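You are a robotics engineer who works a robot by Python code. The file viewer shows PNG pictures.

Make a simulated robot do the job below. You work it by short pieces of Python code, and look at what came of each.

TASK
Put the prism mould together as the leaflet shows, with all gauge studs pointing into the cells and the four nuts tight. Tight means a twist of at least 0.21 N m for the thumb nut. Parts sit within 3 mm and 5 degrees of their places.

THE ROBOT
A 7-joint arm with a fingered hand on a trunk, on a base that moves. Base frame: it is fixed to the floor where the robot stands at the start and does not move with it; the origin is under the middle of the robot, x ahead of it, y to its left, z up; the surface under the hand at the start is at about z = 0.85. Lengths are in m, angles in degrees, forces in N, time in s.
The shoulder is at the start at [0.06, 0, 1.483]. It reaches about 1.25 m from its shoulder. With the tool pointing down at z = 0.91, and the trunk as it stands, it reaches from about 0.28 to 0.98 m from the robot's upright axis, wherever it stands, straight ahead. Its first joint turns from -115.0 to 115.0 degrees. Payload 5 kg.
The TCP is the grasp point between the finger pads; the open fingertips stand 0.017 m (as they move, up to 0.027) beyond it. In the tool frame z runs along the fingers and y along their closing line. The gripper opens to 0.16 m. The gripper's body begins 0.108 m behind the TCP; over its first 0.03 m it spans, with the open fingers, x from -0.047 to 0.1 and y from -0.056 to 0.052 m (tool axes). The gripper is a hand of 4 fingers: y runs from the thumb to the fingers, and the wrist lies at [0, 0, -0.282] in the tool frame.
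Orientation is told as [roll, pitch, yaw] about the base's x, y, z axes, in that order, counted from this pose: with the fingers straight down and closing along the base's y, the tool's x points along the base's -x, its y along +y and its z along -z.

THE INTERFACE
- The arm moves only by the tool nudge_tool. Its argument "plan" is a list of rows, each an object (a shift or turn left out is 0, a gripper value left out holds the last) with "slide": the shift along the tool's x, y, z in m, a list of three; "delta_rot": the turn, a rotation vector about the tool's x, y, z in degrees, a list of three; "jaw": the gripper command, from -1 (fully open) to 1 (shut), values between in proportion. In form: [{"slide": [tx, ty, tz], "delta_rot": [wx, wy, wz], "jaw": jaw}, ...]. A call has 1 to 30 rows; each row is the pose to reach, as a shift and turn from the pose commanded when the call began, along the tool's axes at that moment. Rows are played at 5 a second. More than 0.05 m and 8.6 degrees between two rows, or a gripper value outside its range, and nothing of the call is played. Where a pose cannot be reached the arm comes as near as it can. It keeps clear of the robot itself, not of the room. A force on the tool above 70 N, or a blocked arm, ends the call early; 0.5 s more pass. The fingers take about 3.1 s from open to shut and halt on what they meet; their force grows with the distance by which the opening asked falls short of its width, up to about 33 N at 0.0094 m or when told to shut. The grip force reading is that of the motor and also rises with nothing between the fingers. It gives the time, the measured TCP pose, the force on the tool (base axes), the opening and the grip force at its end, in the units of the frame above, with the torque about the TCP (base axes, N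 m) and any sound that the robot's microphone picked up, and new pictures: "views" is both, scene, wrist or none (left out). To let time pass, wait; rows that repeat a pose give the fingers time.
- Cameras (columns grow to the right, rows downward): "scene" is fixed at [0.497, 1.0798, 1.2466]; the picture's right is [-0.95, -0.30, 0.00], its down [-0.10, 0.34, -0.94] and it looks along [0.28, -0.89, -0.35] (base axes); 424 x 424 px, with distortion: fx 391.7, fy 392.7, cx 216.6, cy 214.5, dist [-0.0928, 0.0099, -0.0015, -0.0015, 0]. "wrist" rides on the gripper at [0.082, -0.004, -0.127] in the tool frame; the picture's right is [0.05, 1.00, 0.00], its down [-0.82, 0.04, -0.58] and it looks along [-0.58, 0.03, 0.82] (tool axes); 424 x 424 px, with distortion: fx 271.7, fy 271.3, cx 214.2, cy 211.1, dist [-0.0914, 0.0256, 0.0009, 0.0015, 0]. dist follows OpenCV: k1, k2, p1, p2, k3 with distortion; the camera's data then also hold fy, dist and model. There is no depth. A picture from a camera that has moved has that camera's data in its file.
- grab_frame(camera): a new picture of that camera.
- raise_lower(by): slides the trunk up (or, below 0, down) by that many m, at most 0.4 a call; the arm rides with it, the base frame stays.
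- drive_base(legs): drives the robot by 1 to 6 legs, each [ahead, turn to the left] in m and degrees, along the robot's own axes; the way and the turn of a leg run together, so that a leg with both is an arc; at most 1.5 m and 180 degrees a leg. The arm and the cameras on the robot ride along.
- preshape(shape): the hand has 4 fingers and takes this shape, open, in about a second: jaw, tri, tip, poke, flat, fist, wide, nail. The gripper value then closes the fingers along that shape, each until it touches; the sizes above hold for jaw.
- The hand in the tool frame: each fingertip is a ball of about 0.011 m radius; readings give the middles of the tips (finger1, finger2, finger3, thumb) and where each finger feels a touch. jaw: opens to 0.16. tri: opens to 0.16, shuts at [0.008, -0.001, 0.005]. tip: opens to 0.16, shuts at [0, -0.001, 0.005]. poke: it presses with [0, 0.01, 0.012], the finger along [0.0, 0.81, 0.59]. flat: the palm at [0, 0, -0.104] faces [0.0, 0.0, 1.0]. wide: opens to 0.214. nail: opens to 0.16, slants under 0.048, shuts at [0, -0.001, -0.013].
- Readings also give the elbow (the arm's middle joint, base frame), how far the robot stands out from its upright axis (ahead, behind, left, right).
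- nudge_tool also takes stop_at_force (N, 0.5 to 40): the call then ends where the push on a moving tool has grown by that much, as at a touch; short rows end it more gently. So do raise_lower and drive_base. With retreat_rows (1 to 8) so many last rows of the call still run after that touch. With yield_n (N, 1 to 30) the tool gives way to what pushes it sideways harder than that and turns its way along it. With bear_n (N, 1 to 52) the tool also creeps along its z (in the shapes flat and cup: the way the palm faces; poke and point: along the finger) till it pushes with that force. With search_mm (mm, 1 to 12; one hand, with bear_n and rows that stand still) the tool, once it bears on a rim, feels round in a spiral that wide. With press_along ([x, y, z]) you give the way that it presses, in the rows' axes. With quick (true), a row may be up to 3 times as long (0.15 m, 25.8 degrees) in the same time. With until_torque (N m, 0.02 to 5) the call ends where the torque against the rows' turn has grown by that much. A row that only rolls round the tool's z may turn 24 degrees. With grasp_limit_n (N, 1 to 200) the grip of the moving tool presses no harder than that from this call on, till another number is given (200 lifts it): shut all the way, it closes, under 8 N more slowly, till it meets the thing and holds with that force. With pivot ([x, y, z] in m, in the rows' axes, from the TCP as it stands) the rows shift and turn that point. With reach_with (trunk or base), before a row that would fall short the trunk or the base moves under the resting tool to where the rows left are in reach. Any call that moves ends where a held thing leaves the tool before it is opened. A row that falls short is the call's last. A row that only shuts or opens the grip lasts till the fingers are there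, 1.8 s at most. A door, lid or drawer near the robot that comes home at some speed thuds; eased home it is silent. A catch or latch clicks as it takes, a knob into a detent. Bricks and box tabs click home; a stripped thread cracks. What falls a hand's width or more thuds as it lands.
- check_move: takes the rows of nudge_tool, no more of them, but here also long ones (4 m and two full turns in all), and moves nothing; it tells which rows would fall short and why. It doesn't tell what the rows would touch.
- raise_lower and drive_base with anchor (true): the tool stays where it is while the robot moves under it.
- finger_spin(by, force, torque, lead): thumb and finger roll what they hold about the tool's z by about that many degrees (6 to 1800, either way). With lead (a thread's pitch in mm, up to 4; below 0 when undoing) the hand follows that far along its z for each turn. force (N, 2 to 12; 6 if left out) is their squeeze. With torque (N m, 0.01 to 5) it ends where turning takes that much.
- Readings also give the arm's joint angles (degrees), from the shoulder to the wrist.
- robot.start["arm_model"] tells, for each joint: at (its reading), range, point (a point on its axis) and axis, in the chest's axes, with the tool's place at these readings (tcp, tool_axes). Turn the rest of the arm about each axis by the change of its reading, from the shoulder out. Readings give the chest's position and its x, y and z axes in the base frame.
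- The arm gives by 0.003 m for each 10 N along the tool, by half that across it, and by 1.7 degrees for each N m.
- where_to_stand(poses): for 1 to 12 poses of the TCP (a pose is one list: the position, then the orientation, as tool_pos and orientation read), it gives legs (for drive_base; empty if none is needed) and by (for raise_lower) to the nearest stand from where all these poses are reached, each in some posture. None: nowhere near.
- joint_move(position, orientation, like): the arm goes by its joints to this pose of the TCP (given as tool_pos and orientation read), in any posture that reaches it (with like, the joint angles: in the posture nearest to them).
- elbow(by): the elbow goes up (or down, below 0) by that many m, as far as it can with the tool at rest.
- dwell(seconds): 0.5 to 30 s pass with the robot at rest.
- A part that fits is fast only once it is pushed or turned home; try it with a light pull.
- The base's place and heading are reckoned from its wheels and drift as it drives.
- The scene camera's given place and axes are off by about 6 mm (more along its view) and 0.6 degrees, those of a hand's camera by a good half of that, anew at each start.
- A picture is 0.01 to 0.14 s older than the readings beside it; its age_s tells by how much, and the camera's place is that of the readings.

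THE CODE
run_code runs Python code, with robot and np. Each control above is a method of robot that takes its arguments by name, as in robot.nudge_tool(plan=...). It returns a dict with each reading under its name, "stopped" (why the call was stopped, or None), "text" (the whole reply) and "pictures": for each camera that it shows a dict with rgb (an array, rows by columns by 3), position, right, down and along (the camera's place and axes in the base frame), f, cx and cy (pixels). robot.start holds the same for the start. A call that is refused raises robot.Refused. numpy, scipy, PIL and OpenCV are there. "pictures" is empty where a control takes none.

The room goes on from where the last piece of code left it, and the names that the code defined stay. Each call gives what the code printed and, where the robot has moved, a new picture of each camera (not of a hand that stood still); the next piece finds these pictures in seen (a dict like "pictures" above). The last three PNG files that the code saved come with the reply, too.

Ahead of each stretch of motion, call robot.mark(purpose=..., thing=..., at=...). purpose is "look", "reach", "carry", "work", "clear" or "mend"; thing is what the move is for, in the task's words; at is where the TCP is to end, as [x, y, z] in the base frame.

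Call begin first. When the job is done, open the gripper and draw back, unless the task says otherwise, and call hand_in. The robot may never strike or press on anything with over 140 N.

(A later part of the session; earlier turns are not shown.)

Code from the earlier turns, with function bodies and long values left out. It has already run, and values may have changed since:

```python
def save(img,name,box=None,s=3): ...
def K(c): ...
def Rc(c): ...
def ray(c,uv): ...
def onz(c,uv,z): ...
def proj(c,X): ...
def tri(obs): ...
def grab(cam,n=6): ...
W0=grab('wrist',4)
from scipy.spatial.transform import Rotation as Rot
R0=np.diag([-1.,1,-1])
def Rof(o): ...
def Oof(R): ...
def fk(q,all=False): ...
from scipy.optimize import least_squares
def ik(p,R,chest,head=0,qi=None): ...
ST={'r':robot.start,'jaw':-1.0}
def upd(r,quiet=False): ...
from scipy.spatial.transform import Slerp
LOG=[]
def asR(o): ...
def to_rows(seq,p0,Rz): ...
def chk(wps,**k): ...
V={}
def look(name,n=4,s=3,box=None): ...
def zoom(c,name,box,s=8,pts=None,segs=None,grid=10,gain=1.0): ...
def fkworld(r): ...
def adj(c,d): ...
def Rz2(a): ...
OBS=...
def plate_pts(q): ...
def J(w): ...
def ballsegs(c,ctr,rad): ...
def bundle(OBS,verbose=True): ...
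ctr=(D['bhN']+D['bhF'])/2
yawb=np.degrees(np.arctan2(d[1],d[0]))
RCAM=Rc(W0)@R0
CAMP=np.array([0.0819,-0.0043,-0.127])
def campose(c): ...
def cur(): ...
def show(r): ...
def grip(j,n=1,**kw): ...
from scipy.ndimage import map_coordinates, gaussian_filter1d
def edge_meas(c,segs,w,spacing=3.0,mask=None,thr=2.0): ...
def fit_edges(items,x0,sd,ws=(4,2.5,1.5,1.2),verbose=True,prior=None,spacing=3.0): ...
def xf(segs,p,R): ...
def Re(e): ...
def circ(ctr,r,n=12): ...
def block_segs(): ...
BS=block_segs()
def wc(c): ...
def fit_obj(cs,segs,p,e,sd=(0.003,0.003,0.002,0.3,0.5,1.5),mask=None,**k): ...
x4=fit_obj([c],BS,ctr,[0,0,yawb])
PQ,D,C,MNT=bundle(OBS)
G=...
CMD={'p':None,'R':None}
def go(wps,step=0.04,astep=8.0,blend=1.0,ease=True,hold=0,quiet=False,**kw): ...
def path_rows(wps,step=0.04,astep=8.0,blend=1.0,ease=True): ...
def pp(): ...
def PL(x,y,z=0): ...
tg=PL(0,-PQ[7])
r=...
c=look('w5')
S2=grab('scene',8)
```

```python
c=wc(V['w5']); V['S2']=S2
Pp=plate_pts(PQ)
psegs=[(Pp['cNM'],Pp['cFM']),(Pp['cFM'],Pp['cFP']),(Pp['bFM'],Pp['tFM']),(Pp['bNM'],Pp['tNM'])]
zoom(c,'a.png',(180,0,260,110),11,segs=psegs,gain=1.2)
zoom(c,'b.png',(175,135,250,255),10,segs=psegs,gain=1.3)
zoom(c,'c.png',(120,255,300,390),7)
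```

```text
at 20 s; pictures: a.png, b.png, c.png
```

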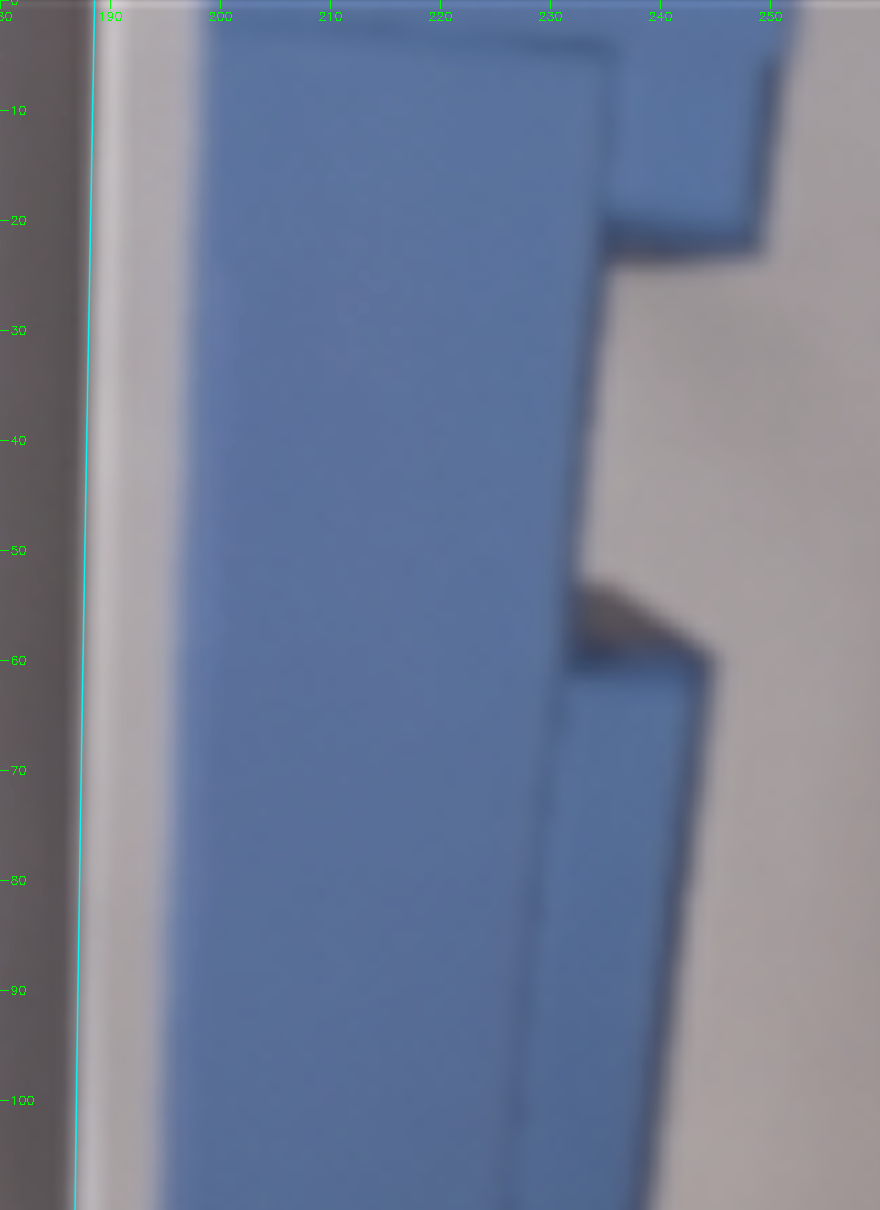

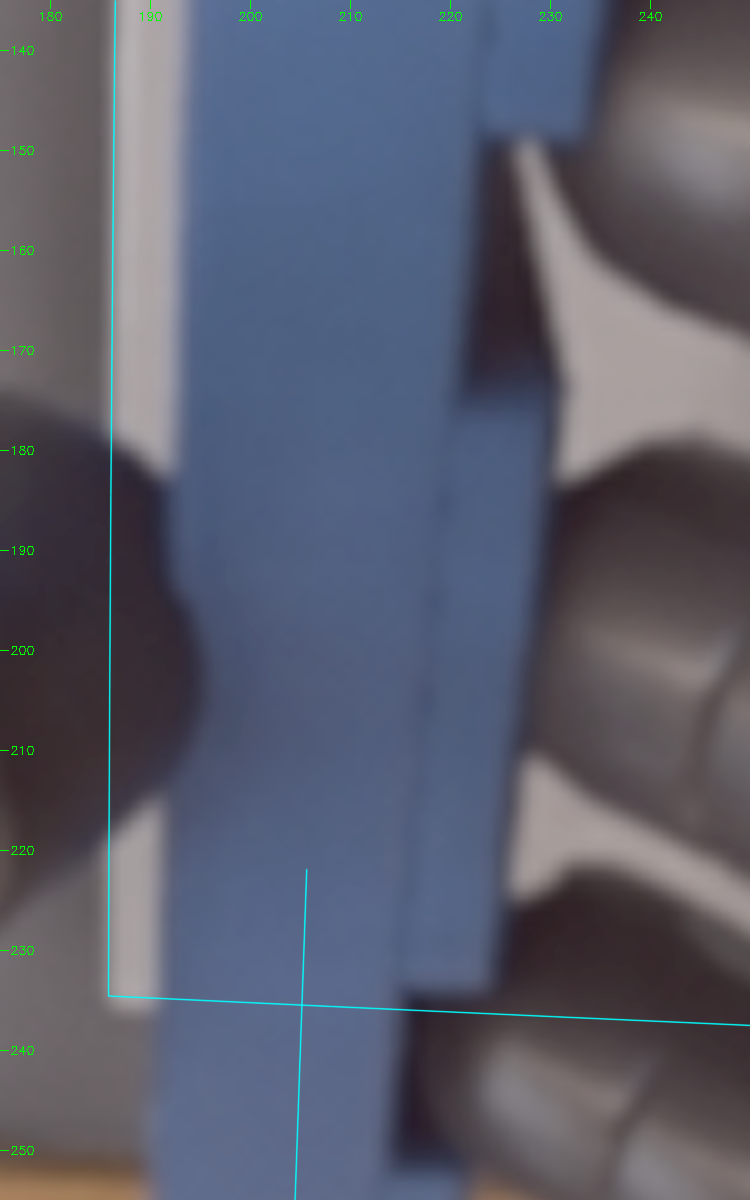

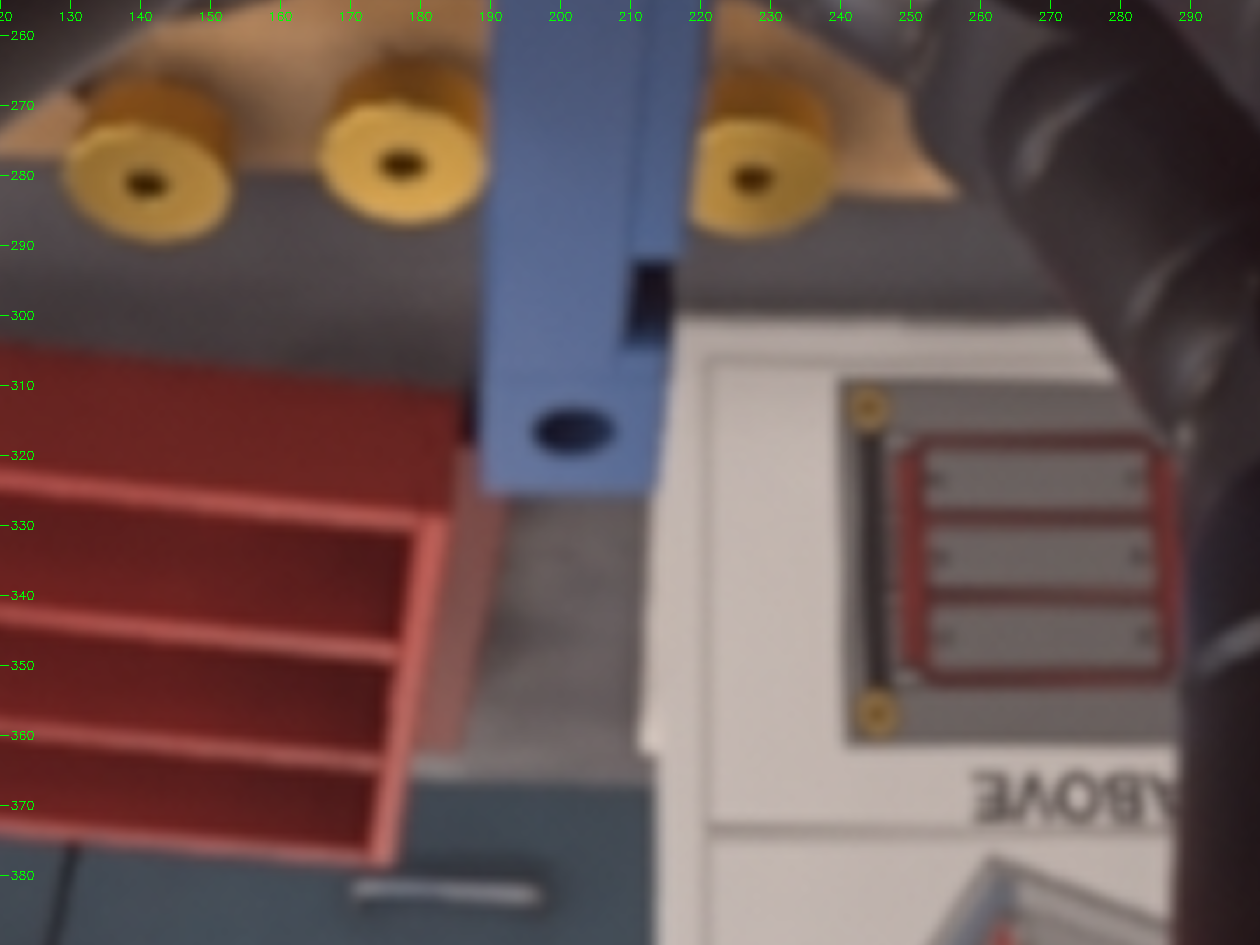

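```python
OBS['w5']=dict(cFM=(185.7,236.2),n4=(140.9,281.3),n3=(177.4,278.4),n2=(227.6,280.6),hopNP=(184,328.3),hopFP=(176.3,379.2))
PQ,D,C,MNT=bundle(OBS)
def pnp(obs,p,e,sd=(0.01,0.01,0.01,10,10,10),lines=(),verbose=True):
    """obs: (cam, model pt mm, uv); lines: (cam,A,B,uv)"""
    x0=np.r_[p,e].astype(float); sd=np.array(sd,float)
    def f(z):
        x=x0+z*sd; R=Re(x[3:]); res=[z]
        for c,X,u in obs: res.append((proj(c,x[:3]+R@np.array(X)/1000)-u)/0.4)
        for c,A,B,u in lines:
            A_=x[:3]+R@np.array(A)/1000-c['position'];B_=x[:3]+R@np.array(B)/1000-c['position']; n=np.cross(A_,B_);n/=np.linalg.norm(n)
            res.append([n@ray(c,u)[0]*c['f']/0.4])
        return np.concatenate(res)
    s=least_squares(f,np.zeros(6),loss='soft_l1',f_scale=2); x=x0+s.x*sd
    if verbose: print('pnp',x,'\n  sd',np.sqrt(np.diag(np.linalg.inv(s.jac.T@s.jac)))*sd,'\n  res',(s.fun[6:]*0.4).round(1).tolist())
    return x
c=C['w5']
ob=[(c,(-84.8,10,-0.7),(249.7,23)),(c,(-71.3,10,-0.7),(245,60)),(c,(-71.3,10,-39.3),(236,53.2)),(c,(-32.7,10,-0.2),(233.9,149.3)),(c,(-19.3,10,-0.7),(231.8,173.3)),(c,(19.3,10,-0.2),(224.2,234.3)),(c,(71.3,10,-0.2),(217,292.3)),(c,(100.5,0,0),(201.8,316.7)),(c,(112,-10,0),(188.8,325.3)),(c,(112,10,0),(214,325.7))]
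ln=[(c,(-19.3,10,0),(-19.3,10,-40),(226.3,149.5))]+[(c,(-100,-10,-0.7),(100,-10,-0.7),u) for u in [(198.3,10),(194.4,100),(193.3,150)]]
xb=pnp(ob,PL(0,-PQ[7],0.117),[0,0,PQ[3]],lines=ln)
Rb=Re(xb[3:]); Pp=plate_pts(PQ)
for s,n in ((-1,'tNM'),(1,'tFM')):
    h=xb[:3]+Rb@np.array([s*0.1005,0,-0.04]); print(n,h,Pp[n],(h-Pp[n])*1000)
SC=C['S']; SC=dict(SC); SC['rgb']=S2['rgb']
a=lambda *v:np.array(v,float)/1000
face=[(a(-112,10,0),a(112,10,0)),(a(-112,10,-40),a(112,10,-40))]+[(a(e,10,0),a(e,10,-40)) for e in [-112,-84.8,-71.3,-32.7,-19.3,19.3,32.7,71.3,84.8,112]]
zoom(SC,'s.png',(205,155,315,235),11,segs=list(xf(face,xb[:3],Rb))+[(Pp['bFM'],Pp['tFM']),(Pp['bNM'],Pp['tNM'])])
```

```text
plate [ 0.6896  0.2209  0.8676 -3.6246  0.12    0.1403  0.1004  0.1185  0.0621] 
  sd [0.0019 0.0012 0.0027 0.1552 0.0004 0.0005 0.0003 0.0004 0.0004]
mount [-0.0004  0.0014  0.      0.0108  0.0072  0.001 ] 
  sd [0.0011 0.0011 0.0029 0.0022 0.0023 0.0024]
w1 [ 0.0001 -0.     -0.0001 -0.0009  0.0006 -0.0001] rms 0.19 []
w2 [ 0.0001  0.0001 -0.0002  0.0014  0.0004 -0.0005] rms 0.18 []
S [-0.0072 -0.0088  0.0073 -0.0035  0.0025  0.0177] rms 0.29 [('tFM', [-0.5, 1.1])]
w3 [-0.0001  0.0004  0.0006 -0.0008 -0.0002  0.0006] rms 0.14 []
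w4 [-0.0001 -0.0001 -0.0002 -0.0005 -0.0003 -0.    ] rms 0.13 []
w5 [ 0.     -0.0005  0.0001  0.0015 -0.      0.0001] rms 0.11 []
bFMc [ 0.8106 -0.0183  0.8936]
bFPc [0.8115 0.0014 0.8931]
bNMc [ 0.5868 -0.0126  0.8933]
bNPc [0.587  0.0077 0.8934]
bhF [ 0.8001 -0.0085  0.8927]
bhN [ 0.5987 -0.0027  0.8938]
dot [ 0.8562 -0.0018  0.861 ]
hopFM [ 1.081  -0.1334  0.8935]
hopFP [1.1082 0.0382 0.8938]
hopNM [ 0.9209 -0.1059  0.8927]
hopNP [0.9481 0.0634 0.8924]
n1 [0.8694 0.1838 0.8771]
n2 [0.8646 0.1221 0.8779]
n3 [0.8611 0.0596 0.8776]
n4 [0.8671 0.0127 0.8773]
rackF [ 0.8785 -0.0435  0.8593]
rackN [ 0.8299 -0.0403  0.8577]
pnp [ 0.6821  0.1027  0.984  -1.6461 -0.4761 -4.1108] 
  sd [0.0001 0.0001 0.0003 0.3366 0.1606 0.0658] 
  res [-0.2, -0.6, 0.1, 0.2, -0.4, 0.8, 0.9, -0.1, -0.0, 0.6, 0.5, -0.4, 0.7, -0.3, -0.3, 0.1, -0.7, -0.0, -0.3, -0.1, -0.6, -0.3, 0.1, -0.5]
tNM [0.5821 0.1087 0.9431] [0.5819 0.1089 0.9297] [ 0.2057 -0.2084 13.4048]
tFM [0.7826 0.0943 0.9448] [0.7823 0.0962 0.9297] [ 0.3054 -1.9235 15.0748]
at 20 s; pictures: s.png
```

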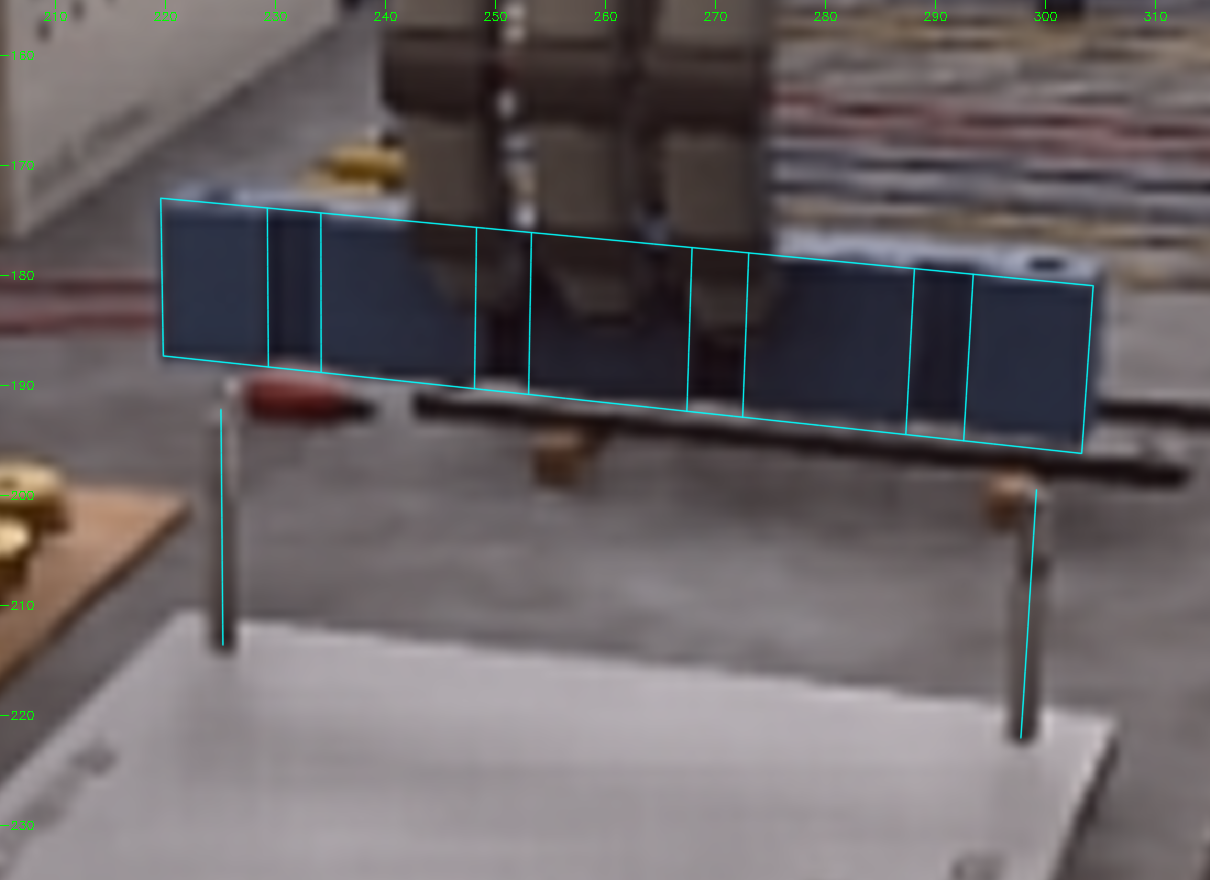

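```python
def hold_set(c,x):
    """remember the held part's pose in the tool frame; c: raw view used"""
    p,R=campose(c); ST['held']=(R.T@(x[:3]-p),R.T@Re(x[3:]))
def held_now():
    p,R=cur(); return p+R@ST['held'][0],Rot.from_matrix(R@ST['held'][1]).as_euler('xyz',degrees=True)
def tool_for(po,eo):
    R=Re(eo)@ST['held'][1].T; return np.array(po)-R@ST['held'][0],R
def fb(p,R):
    """pose to command so that the measured pose becomes p,R"""
    pm,Rm=cur(); return dict(p=p+CMD['p']-pm,o=R@Rm.T@CMD['R'])
xb2=xb.copy(); xb2[3]=-1.4; xb2[4]=-0.1; xb2[0]-=0.0006; xb2[2]+=0.0005
hold_set(V['w5'],xb2); print(ST['held'][0])
r=go(fb(*tool_for(PL(0,-PQ[7],0.062+0.040+0.004),[0,0,PQ[3]])),step=0.006,hold=2)
pp(); print(held_now(),PL(0,-PQ[7],0.106))
```

```text
[ 0.0012 -0.0019 -0.0056]
clock:20.8 | stopped:None | tool_pos:[0.6816, 0.1035, 0.9677] | orientation:[1.3, 0.0, -2.5] | wrist_force:[-0.5, -0.4, -3.5] | moment:[0.04, 0.03, 0.0] | opening:0.0167 | gripper_force:33.1
    mean force [0.06, 0.28, -3.87]
    touch [[0.0302, 0.0103, 0.0063], [0.0002, 0.0103, 0.0058], [-0.035, 0.0097, 0.0055], [-0.0001, -0.0102, 0.0027]]
pose [0.6824 0.1044 0.9686] [ 1.23 -0.08 -2.64]  cmd [0.6824 0.1039 0.9662] [ 1.4   0.08 -2.9 ]
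(array([0.6811, 0.1024, 0.9742]), array([-0.0868,  0.008 , -3.5462])) [0.6821 0.1026 0.9736]
at 21 s; pictures: scene, wrist
```

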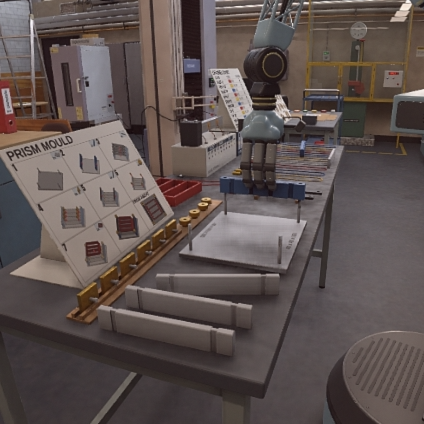

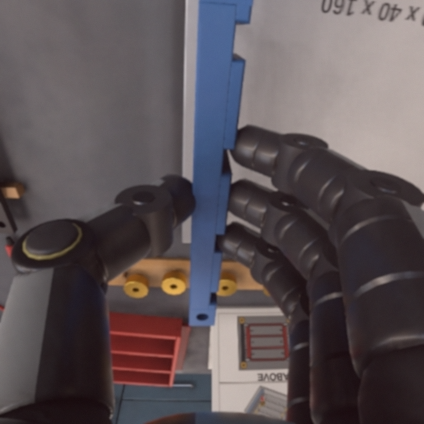

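```python
r=go([dict(d=[0.0007,0.0001,-0.002],step=0.002),dict(d=[0,0,-0.012],step=0.003),dict(d=[0,0,-0.055],step=0.005)],stop_at_force=5)
pp(); print(held_now(),PL(0,-PQ[7],0.04))
```

```text
clock:22.1 | stopped:stopped in row 4: the force on the tool changed by as much as was asked; the commanded pose now lies on the row's line, as far along as the tool got | tool_pos:[0.6846, 0.1021, 0.9654] | orientation:[1.3, 0.0, -2.5] | wrist_force:[-0.1, 0.4, -1.5] | moment:[0.06, -0.01, 0.0] | opening:0.0165 | gripper_force:32.7
    touch [[0.0302, 0.0107, 0.0063], [0.0001, 0.0099, 0.0057], [-0.0353, 0.009, 0.0061], [0.0006, -0.0093, 0.0031]]
    stopped in row 4 the force on the tool changed by as much as was asked; the commanded pose now lies on the row's line, as far along as the tool got
pose [0.6849 0.104  0.965 ] [ 1.24  0.03 -2.58]  cmd [0.6849 0.104  0.965 ] [ 1.24  0.03 -2.58]
(array([0.6836, 0.102 , 0.9706]), array([-0.081 ,  0.1169, -3.4867])) [0.6821 0.1026 0.9076]
at 22 s; pictures: scene, wrist
```

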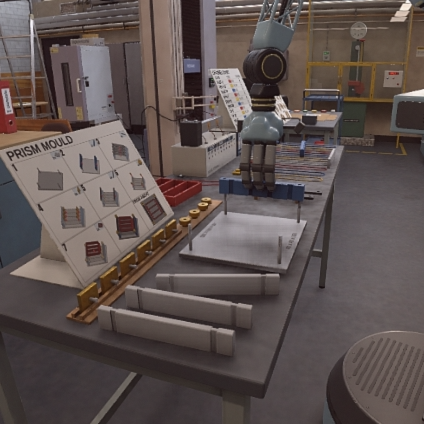

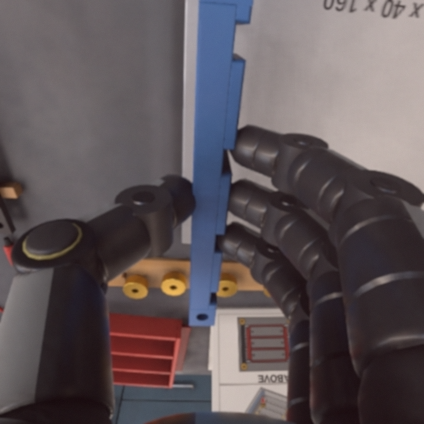

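```python
c6=look('w6'); S3=grab('scene',10)
def blob(c,u,r=5,dark=True):
    g=c['rgb'].astype(float).sum(2); u=np.array(u,float)
    for it in range(4):
        yy,xx=np.mgrid[int(u[1])-r-1:int(u[1])+r+2,int(u[0])-r-1:int(u[0])+r+2]
        m=np.hypot(xx-u[0],yy-u[1])<=r; v=g[yy,xx]*(1 if dark else -1); t=(np.percentile(v[m],75)+v[m].min())/2
        w=np.clip(t-v,0,None)*m; u=np.array([(w*xx).sum(),(w*yy).sum()])/w.sum()
    return u
for k in ('w5','w6'):
    c=wc(V[k]); print(k,[ (blob(c,proj(c,D[n]))-proj(c,D[n])).round(2).tolist() for n in ('n4','n3','n2')], blob(c,(201.8,316.7),7))
c=wc(c6); zoom(c,'b.png',(175,205,250,275),10,segs=[(Pp['cNM'],Pp['cFM']),(Pp['cFM'],Pp['cFP'])],gain=1.3)
po,eo=held_now(); SC['rgb']=S3['rgb']
zoom(SC,'s.png',(205,165,315,235),11,segs=list(xf(face,po,Re(eo)))+[(Pp['bFM'],Pp['tFM']),(Pp['bNM'],Pp['tNM'])])
zoom(SC,'s2.png',(205,165,315,235),11,gain=1.3)
```

```text
w5 [[-0.09, 0.77], [0.05, 0.88], [0.05, 0.93]] [201.3831 316.5441]
w6 [[-0.3, 1.08], [-0.23, 0.99], [-0.22, 0.95]] [201.4168 316.5887]
at 22 s; pictures: b.png, s.png, s2.png
```

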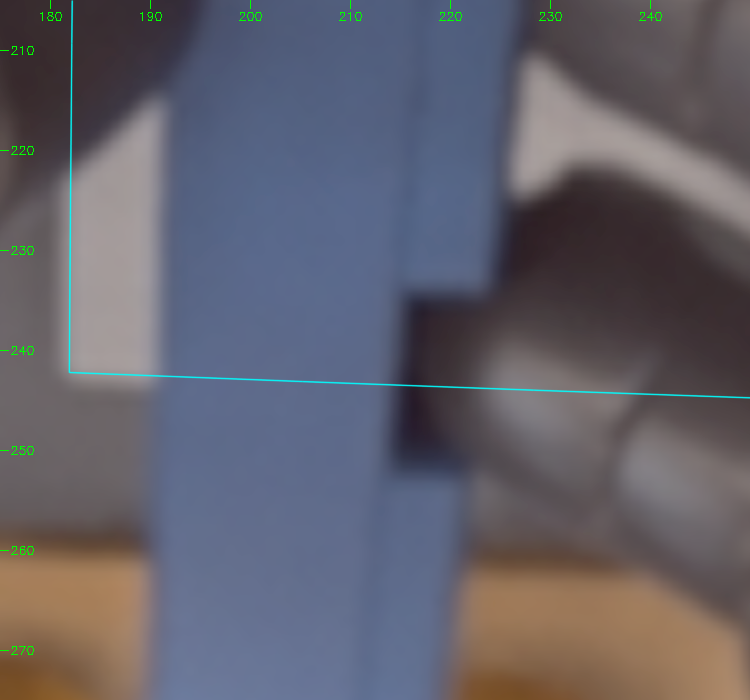

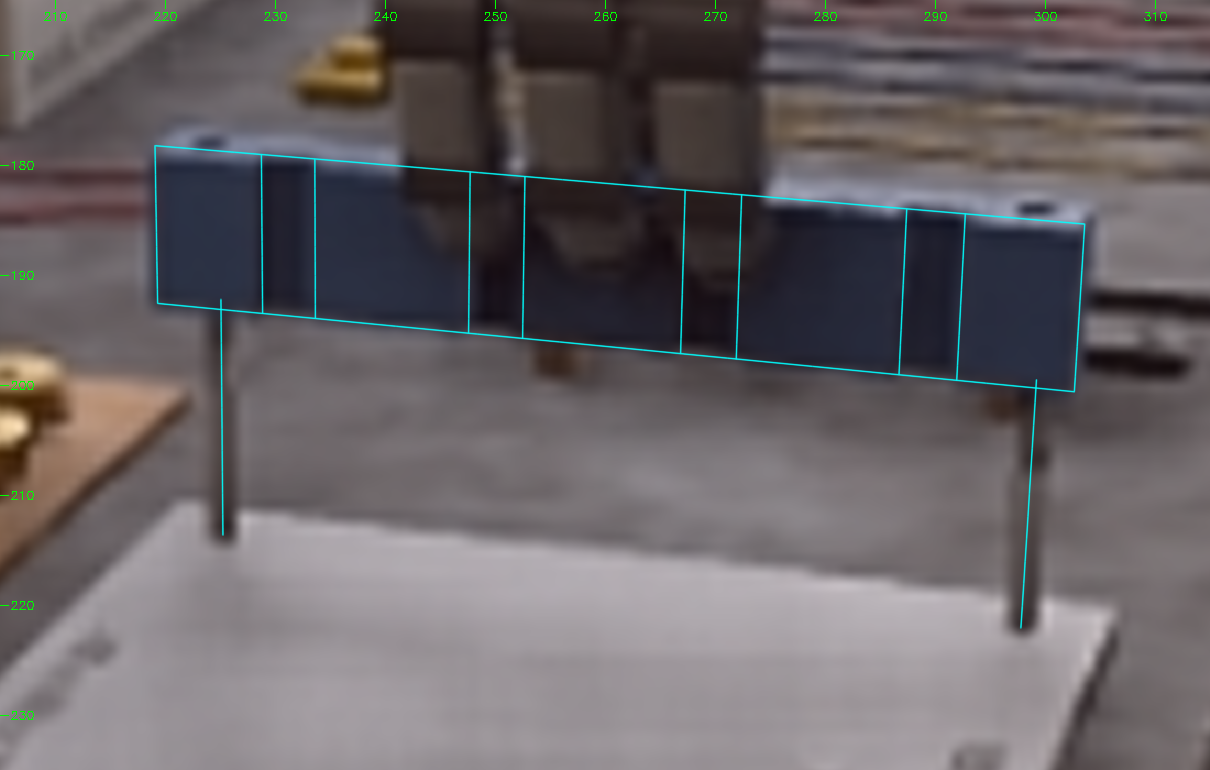

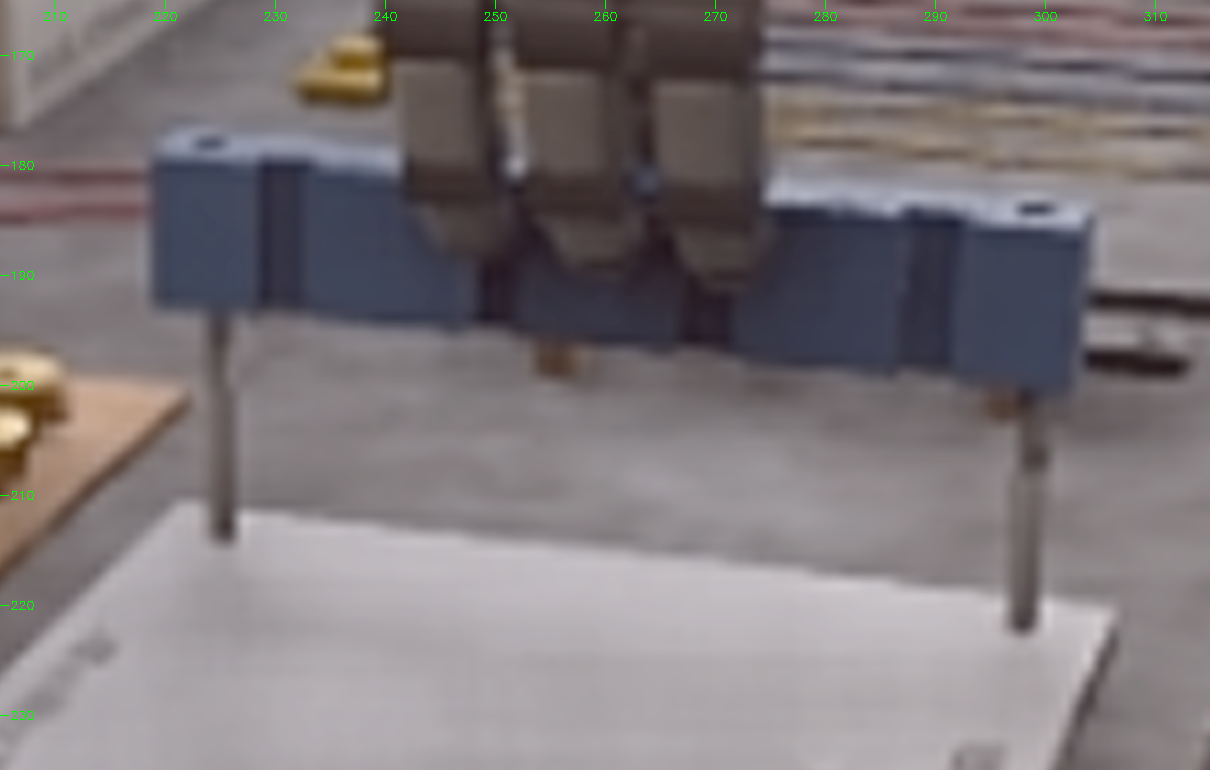

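```python
r=go([dict(d=[-0.0022,0.0006,0],n=3)],hold=3,bear_n=4)
pp(); print(held_now(),PL(0,-PQ[7],0.04))
```

```text
clock:23.8 | stopped:None | tool_pos:[0.6804, 0.1042, 0.9587] | orientation:[1.3, 0.1, -2.5] | wrist_force:[0.2, 0.3, -4.5] | moment:[0.04, -0.03, 0.0] | opening:0.0167 | gripper_force:32.7
    mean force [0.27, 0.06, -4.52]
    touch [[0.03, 0.0109, 0.0059], [0.0007, 0.0102, 0.0062], [-0.0357, 0.0084, 0.0059], [-0.0004, -0.0099, 0.0032]]
pose [0.6812 0.1052 0.9588] [ 1.2  -0.05 -2.7 ]  cmd [0.6812 0.1052 0.9588] [ 1.2  -0.05 -2.7 ]
(array([0.68  , 0.1032, 0.9644]), array([-0.1121,  0.0404, -3.6102])) [0.6821 0.1026 0.9076]
at 24 s; pictures: scene, wrist
```

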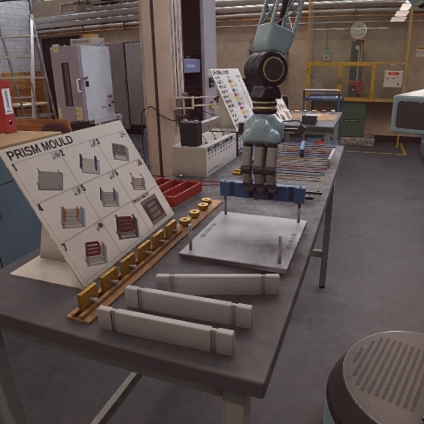

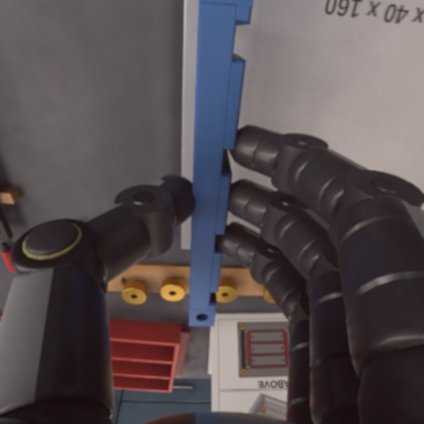

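```python
r=go([dict(d=[0.0003,-0.0002,-0.052],step=0.005),dict(d=[0,0,-0.010],step=0.003)],stop_at_force=8)
pp(); print(held_now(),PL(0,-PQ[7],0.04))
```

```text
clock:27.3 | stopped:stopped in row 15: the force on the tool changed by as much as was asked; the commanded pose now lies on the row's line, as far along as the tool got | tool_pos:[0.6815, 0.104, 0.9027] | orientation:[1.3, 0.0, -2.5] | wrist_force:[-0.4, -1.1, -0.9] | moment:[0.02, 0.06, 0.04] | opening:0.0169 | gripper_force:33.1
    touch [[0.0297, 0.01, 0.0064], [-0.0002, 0.0104, 0.0062], [-0.035, 0.0095, 0.0064], [0.0, -0.0099, 0.003]]
    stopped in row 15 the force on the tool changed by as much as was asked; the commanded pose now lies on the row's line, as far along as the tool got
pose [0.6819 0.1044 0.9022] [ 1.23  0.04 -2.66]  cmd [0.6819 0.1044 0.9022] [ 1.23  0.04 -2.66]
(array([0.6806, 0.1024, 0.9078]), array([-0.088 ,  0.1284, -3.5742])) [0.6821 0.1026 0.9076]
at 27 s; pictures: scene, wrist
```

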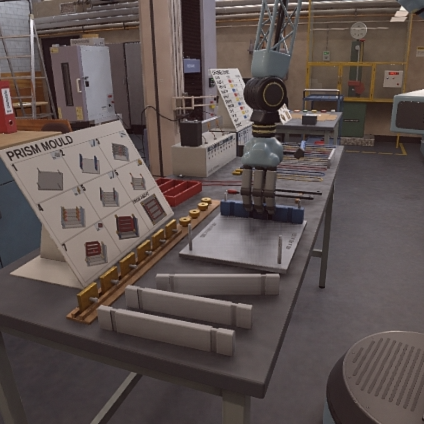

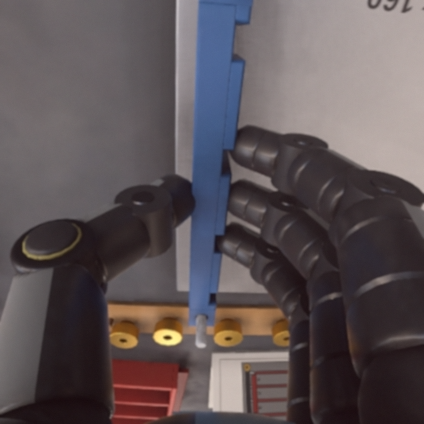

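```python
c=look('w7')
SC=C['S']
for n,uv in dict(blueNearTop=(302,149.7),blueFarTop=(303.5,141),greyNearTop=(329,159),greyFarTop=(334,148.7)).items():
    print(n,onz(SC,uv,0.894))
robot.mark(purpose='clear',thing='first end block',at=[0.682,0.104,0.96])
grip(J(0.036))
robot.mark(purpose='reach',thing='second end block',at=[0.66,-0.87,0.888])
r=go([dict(p=[0.682,0.104,0.965],o=[0,0,-3],jaw=J(0.05),step=0.025),dict(p=[0.675,0.02,1.0],o=[0,0,-10],jaw=J(0.065)),dict(p=[0.655,-0.76,1.0],o=[0,0,-90])],step=0.048,blend=2.5,hold=1)
pp(); print(r['joint angles']); c=look('w8')
```

```text
blueNearTop [ 0.6456 -0.7021  0.894 ]
blueFarTop [ 0.6577 -0.9216  0.894 ]
greyNearTop [ 0.5223 -0.5417  0.894 ]
greyFarTop [ 0.5058 -0.7617  0.894 ]
clock:28.9 | stopped:None | tool_pos:[0.6817, 0.1042, 0.9025] | orientation:[1.3, 0.0, -2.5] | wrist_force:[0.4, 0.1, -0.2] | moment:[0.0, -0.02, -0.02] | opening:0.0359 | gripper_force:0.0
    mean force [-0.18, -0.1, 0.16]
clock:34.7 | stopped:None | tool_pos:[0.6537, -0.7614, 0.9975] | orientation:[0.0, 0.2, -89.8] | wrist_force:[0.1, 1.0, -0.2] | moment:[0.0, -0.01, 0.03] | opening:0.0642 | gripper_force:0.1
pose [ 0.6518 -0.7595  0.9982] [  0.08   0.14 -89.92]  cmd [ 0.655 -0.76   1.   ] [  0.   0. -90.]
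[38.2, 58.4, 1.4, 68.0, -1.4, 53.8, -57.2]
at 35 s; pictures: scene, wrist, w7.png, w8.png
```

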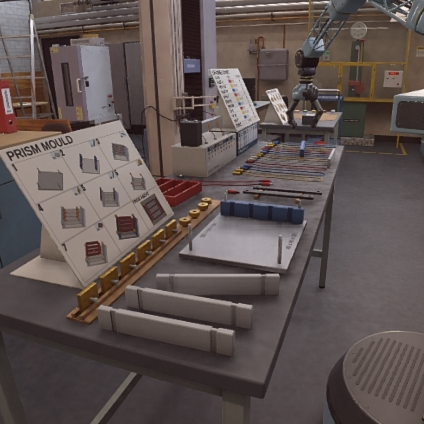

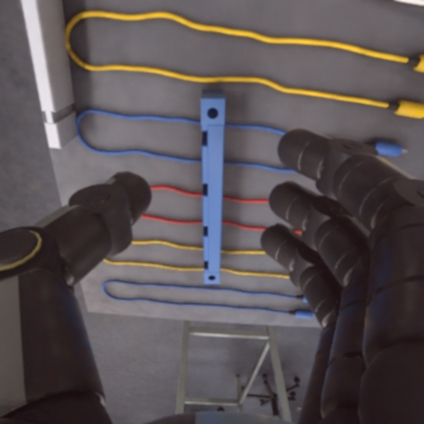

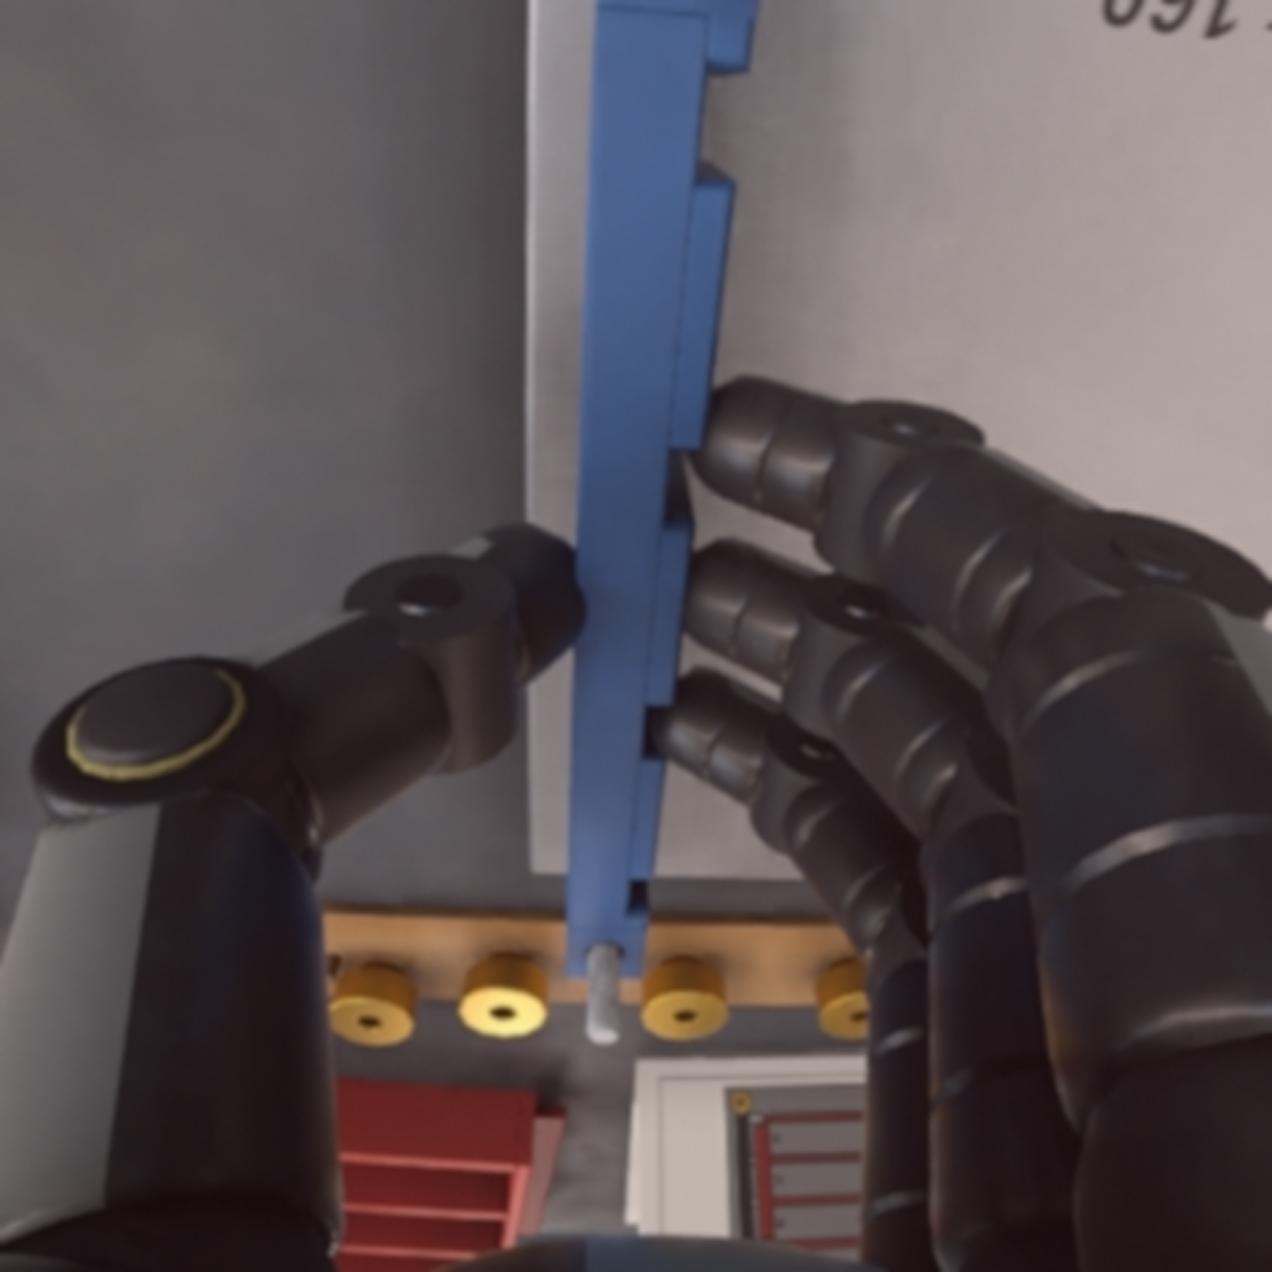

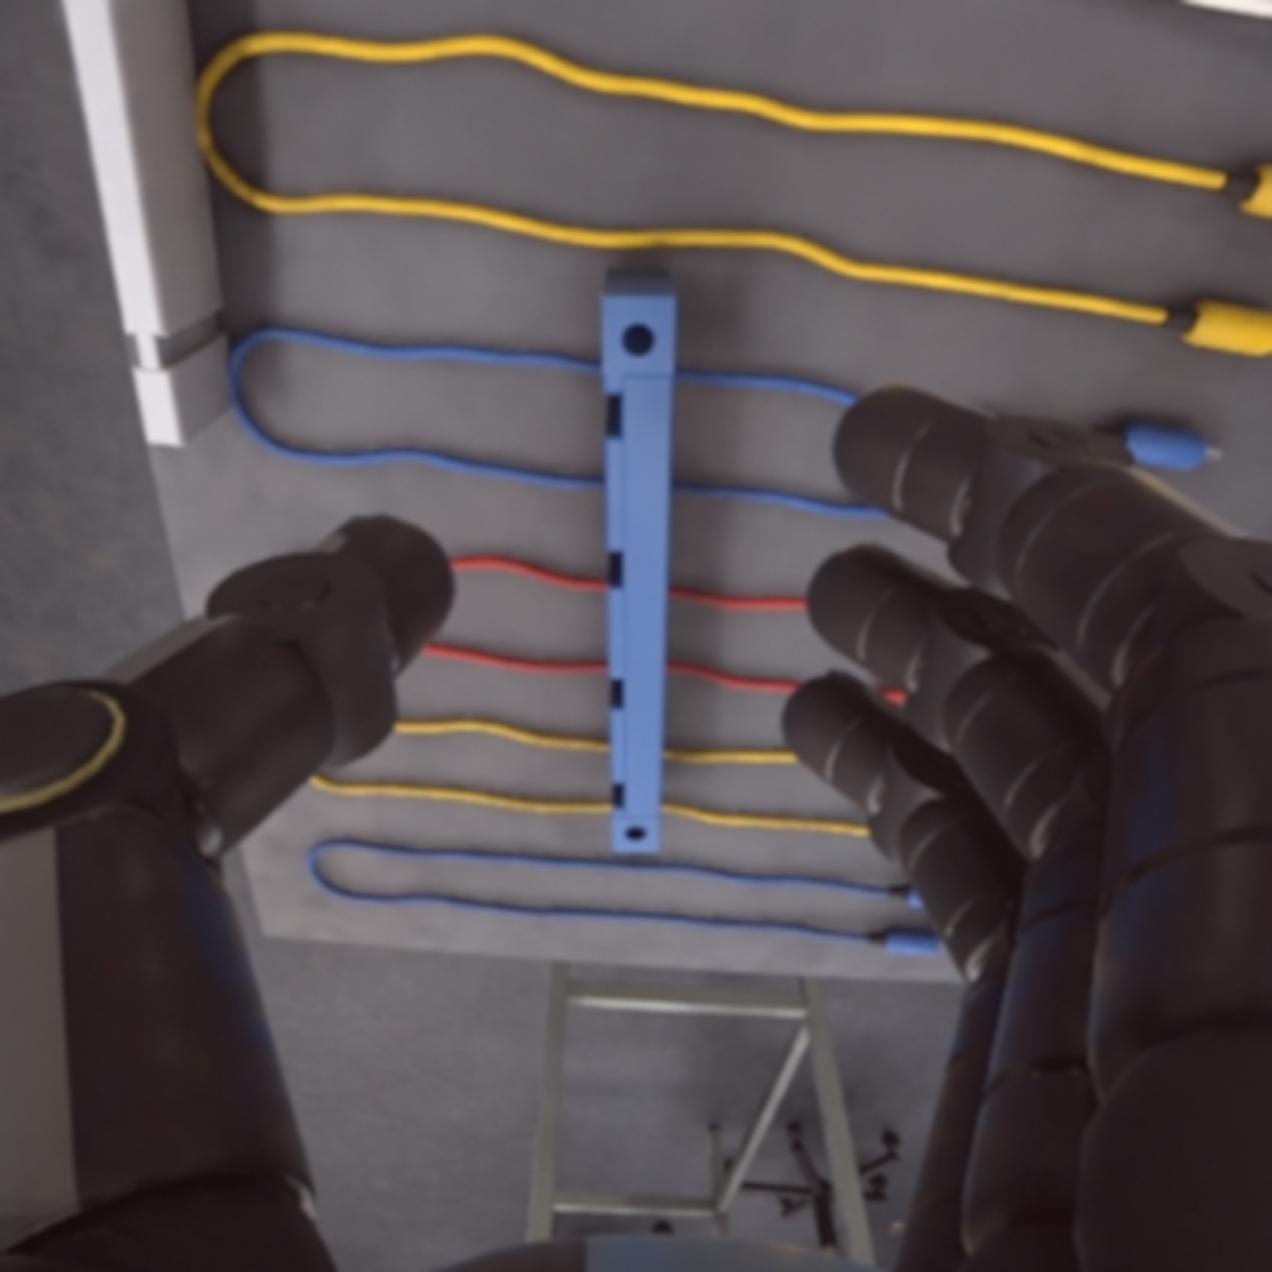

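```python
c=wc(V['w8'])
hN=blob(c,(212.5,113),8); hF=blob(c,(211.7,277.5),5); print(hN,hF)
for z in (0.89,0.894,0.898):
    A,B=onz(c,[hN,hF],z); print(z,A,B,np.linalg.norm(A-B))
A,B=onz(c,[hN,hF],0.896); d=A-B; yw=np.degrees(np.arctan2(d[1],d[0]))
x8=fit_obj([c],BS,(A+B)/2,[0,0,yw],sd=(0.003,0.003,0.004,0.3,0.2,1.5))
zoom(c,'a.png',(170,75,260,295),5,segs=xf(BS,x8[:3],Re(x8[3:])))
zoom(c,'b.png',(0,0,110,170),7)
```

```text
[212.3749 112.6839] [211.3598 277.3782]
0.89 [ 0.6505 -0.739   0.89  ] [ 0.6601 -0.9433  0.89  ] 0.20447061448064785
0.894 [ 0.6505 -0.738   0.894 ] [ 0.6599 -0.9388  0.894 ] 0.20100739723968714
0.898 [ 0.6504 -0.737   0.898 ] [ 0.6597 -0.9343  0.898 ] 0.19754417999872656
fit [ 0.6551 -0.8387  0.8933  0.0478  0.5262 92.7241] 
  sd [0.     0.0003 0.0006 0.3016 0.2331 0.0344] n 146 mad px 0.19
at 35 s; pictures: a.png, b.png
```

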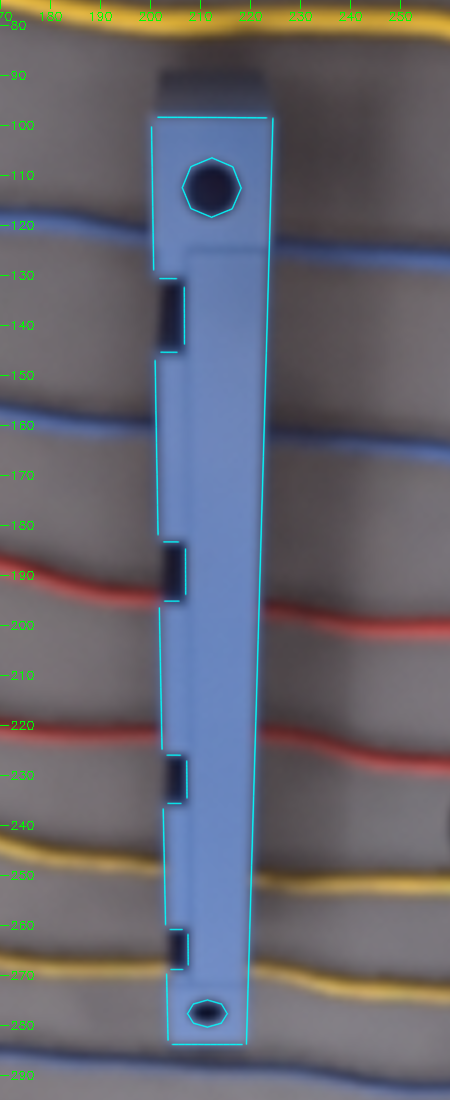

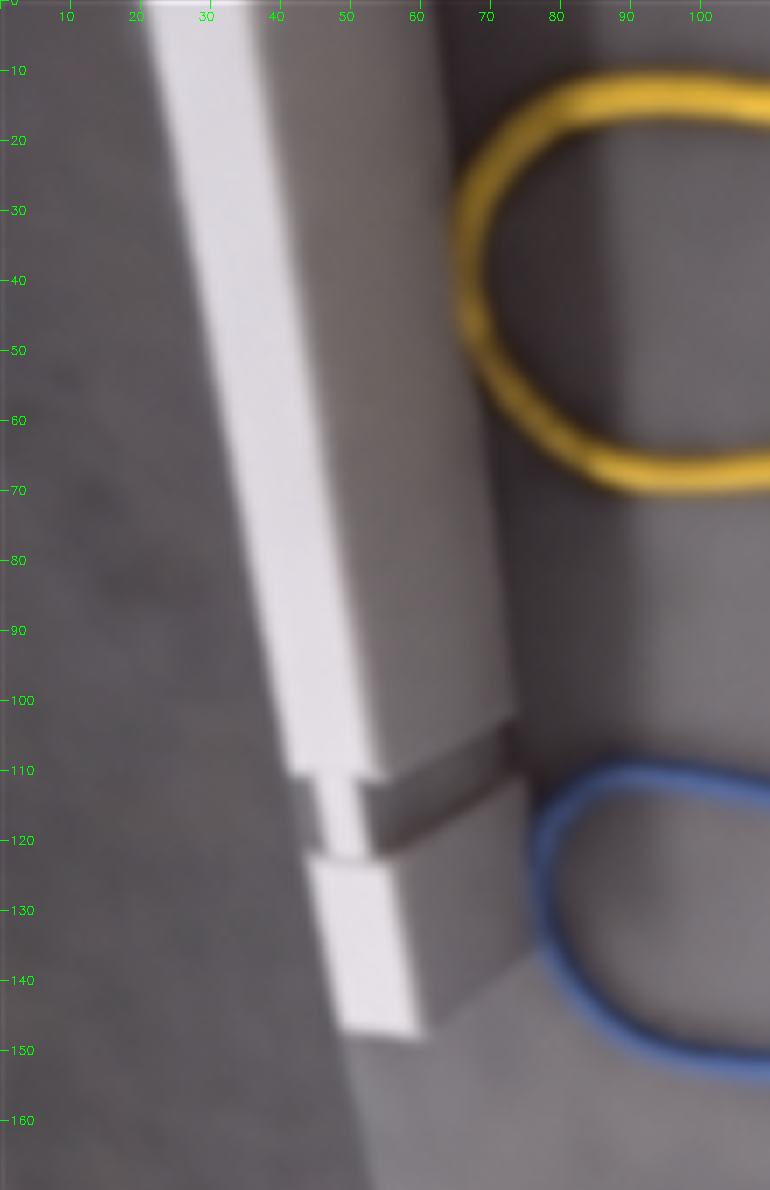

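```python
W4far=onz(c,[(41.3,110.7),(55,111.8),(43.7,122),(56.5,123.3),(48.5,147),(61,148.5),(21.5,1),(35.5,1)],0.894); print(W4far)
t=fb(np.array([0.6565,-0.8383,0.887]),Rof([0,0,-87.3])); t['p']=t['p']-np.array([0.0012,0,0.001])
r=go([dict(p=t['p']+[0,0.004,0.04],o=t['o'],jaw=J(0.048),step=0.025),dict(p=t['p'],jaw=J(0.04),step=0.015)],hold=1)
pp()
```

```text
[[ 0.504  -0.7414  0.894 ]
 [ 0.5159 -0.7421  0.894 ]
 [ 0.5034 -0.7512  0.894 ]
 [ 0.5148 -0.7521  0.894 ]
 [ 0.5016 -0.7744  0.894 ]
 [ 0.5132 -0.7755  0.894 ]
 [ 0.5104 -0.6639  0.894 ]
 [ 0.5205 -0.6636  0.894 ]]
clock:36.7 | stopped:None | tool_pos:[0.6563, -0.8386, 0.8839] | orientation:[-0.2, 0.0, -87.6] | wrist_force:[-0.7, 0.8, -0.9] | moment:[-0.02, 0.03, -0.01] | opening:0.0407 | gripper_force:0.0
pose [ 0.6571 -0.8383  0.8847] [ -0.07  -0.09 -87.71]  cmd [ 0.6585 -0.8388  0.8878] [ -0.08  -0.14 -87.38]
at 37 s; pictures: scene, wrist
```

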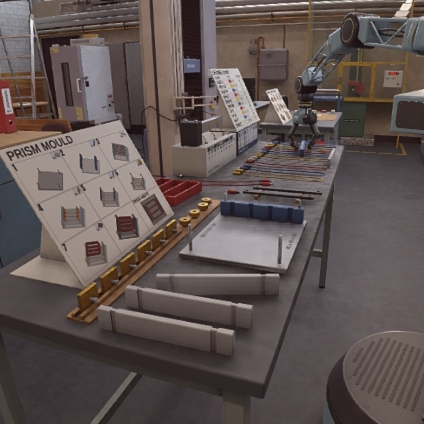

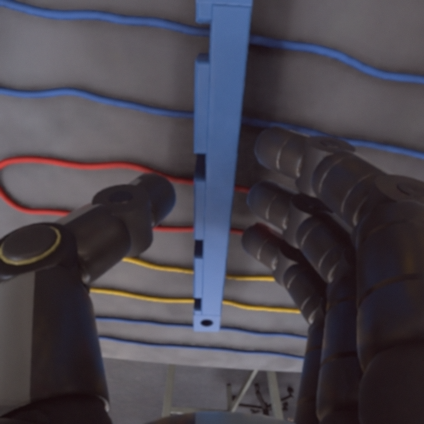

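```python
c=look('w9')
r=grip(1.0,2); pp()
tg=PL(0,PQ[7])
robot.mark(purpose='carry',thing='second end block',at=[tg[0],tg[1]+0.0013,0.90])
r=go([dict(d=[0,0,0.012],step=0.008),dict(d=[0,0.01,0.09],step=0.03)],blend=1)
c=look('w10'); pp()
```

```text
clock:38.6 | stopped:None | tool_pos:[0.6564, -0.8384, 0.8837] | orientation:[-0.1, 0.0, -87.6] | wrist_force:[0.5, 1.0, 0.3] | moment:[0.01, -0.05, -0.02] | opening:0.0178 | gripper_force:34.0
    mean force [0.42, 0.1, 0.08]
    touch [[0.0295, 0.0089, 0.0057], [-0.0001, 0.0102, 0.0063], [-0.0302, 0.0092, 0.0058], [0.0008, -0.0098, 0.0029]]
pose [ 0.6572 -0.8381  0.8845] [  0.03  -0.08 -87.74]  cmd [ 0.6585 -0.8388  0.8878] [ -0.08  -0.14 -87.38]
clock:40.7 | stopped:stopped in row 6: the held thing left the tool; the commanded pose is now the measured one | tool_pos:[0.6576, -0.828, 0.989] | orientation:[-0.2, -0.1, -87.6] | wrist_force:[-0.1, 0.3, -0.4] | moment:[0.01, 0.02, 0.0] | opening:0.0 | gripper_force:0.1
    heard thud
    stopped in row 6 the held thing left the tool; the commanded pose is now the measured one
pose [ 0.6575 -0.8279  0.9892] [  0.02  -0.17 -87.6 ]  cmd [ 0.6575 -0.8279  0.9892] [  0.02  -0.17 -87.6 ]
at 41 s; pictures: scene, wrist, w9.png, w10.png
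```

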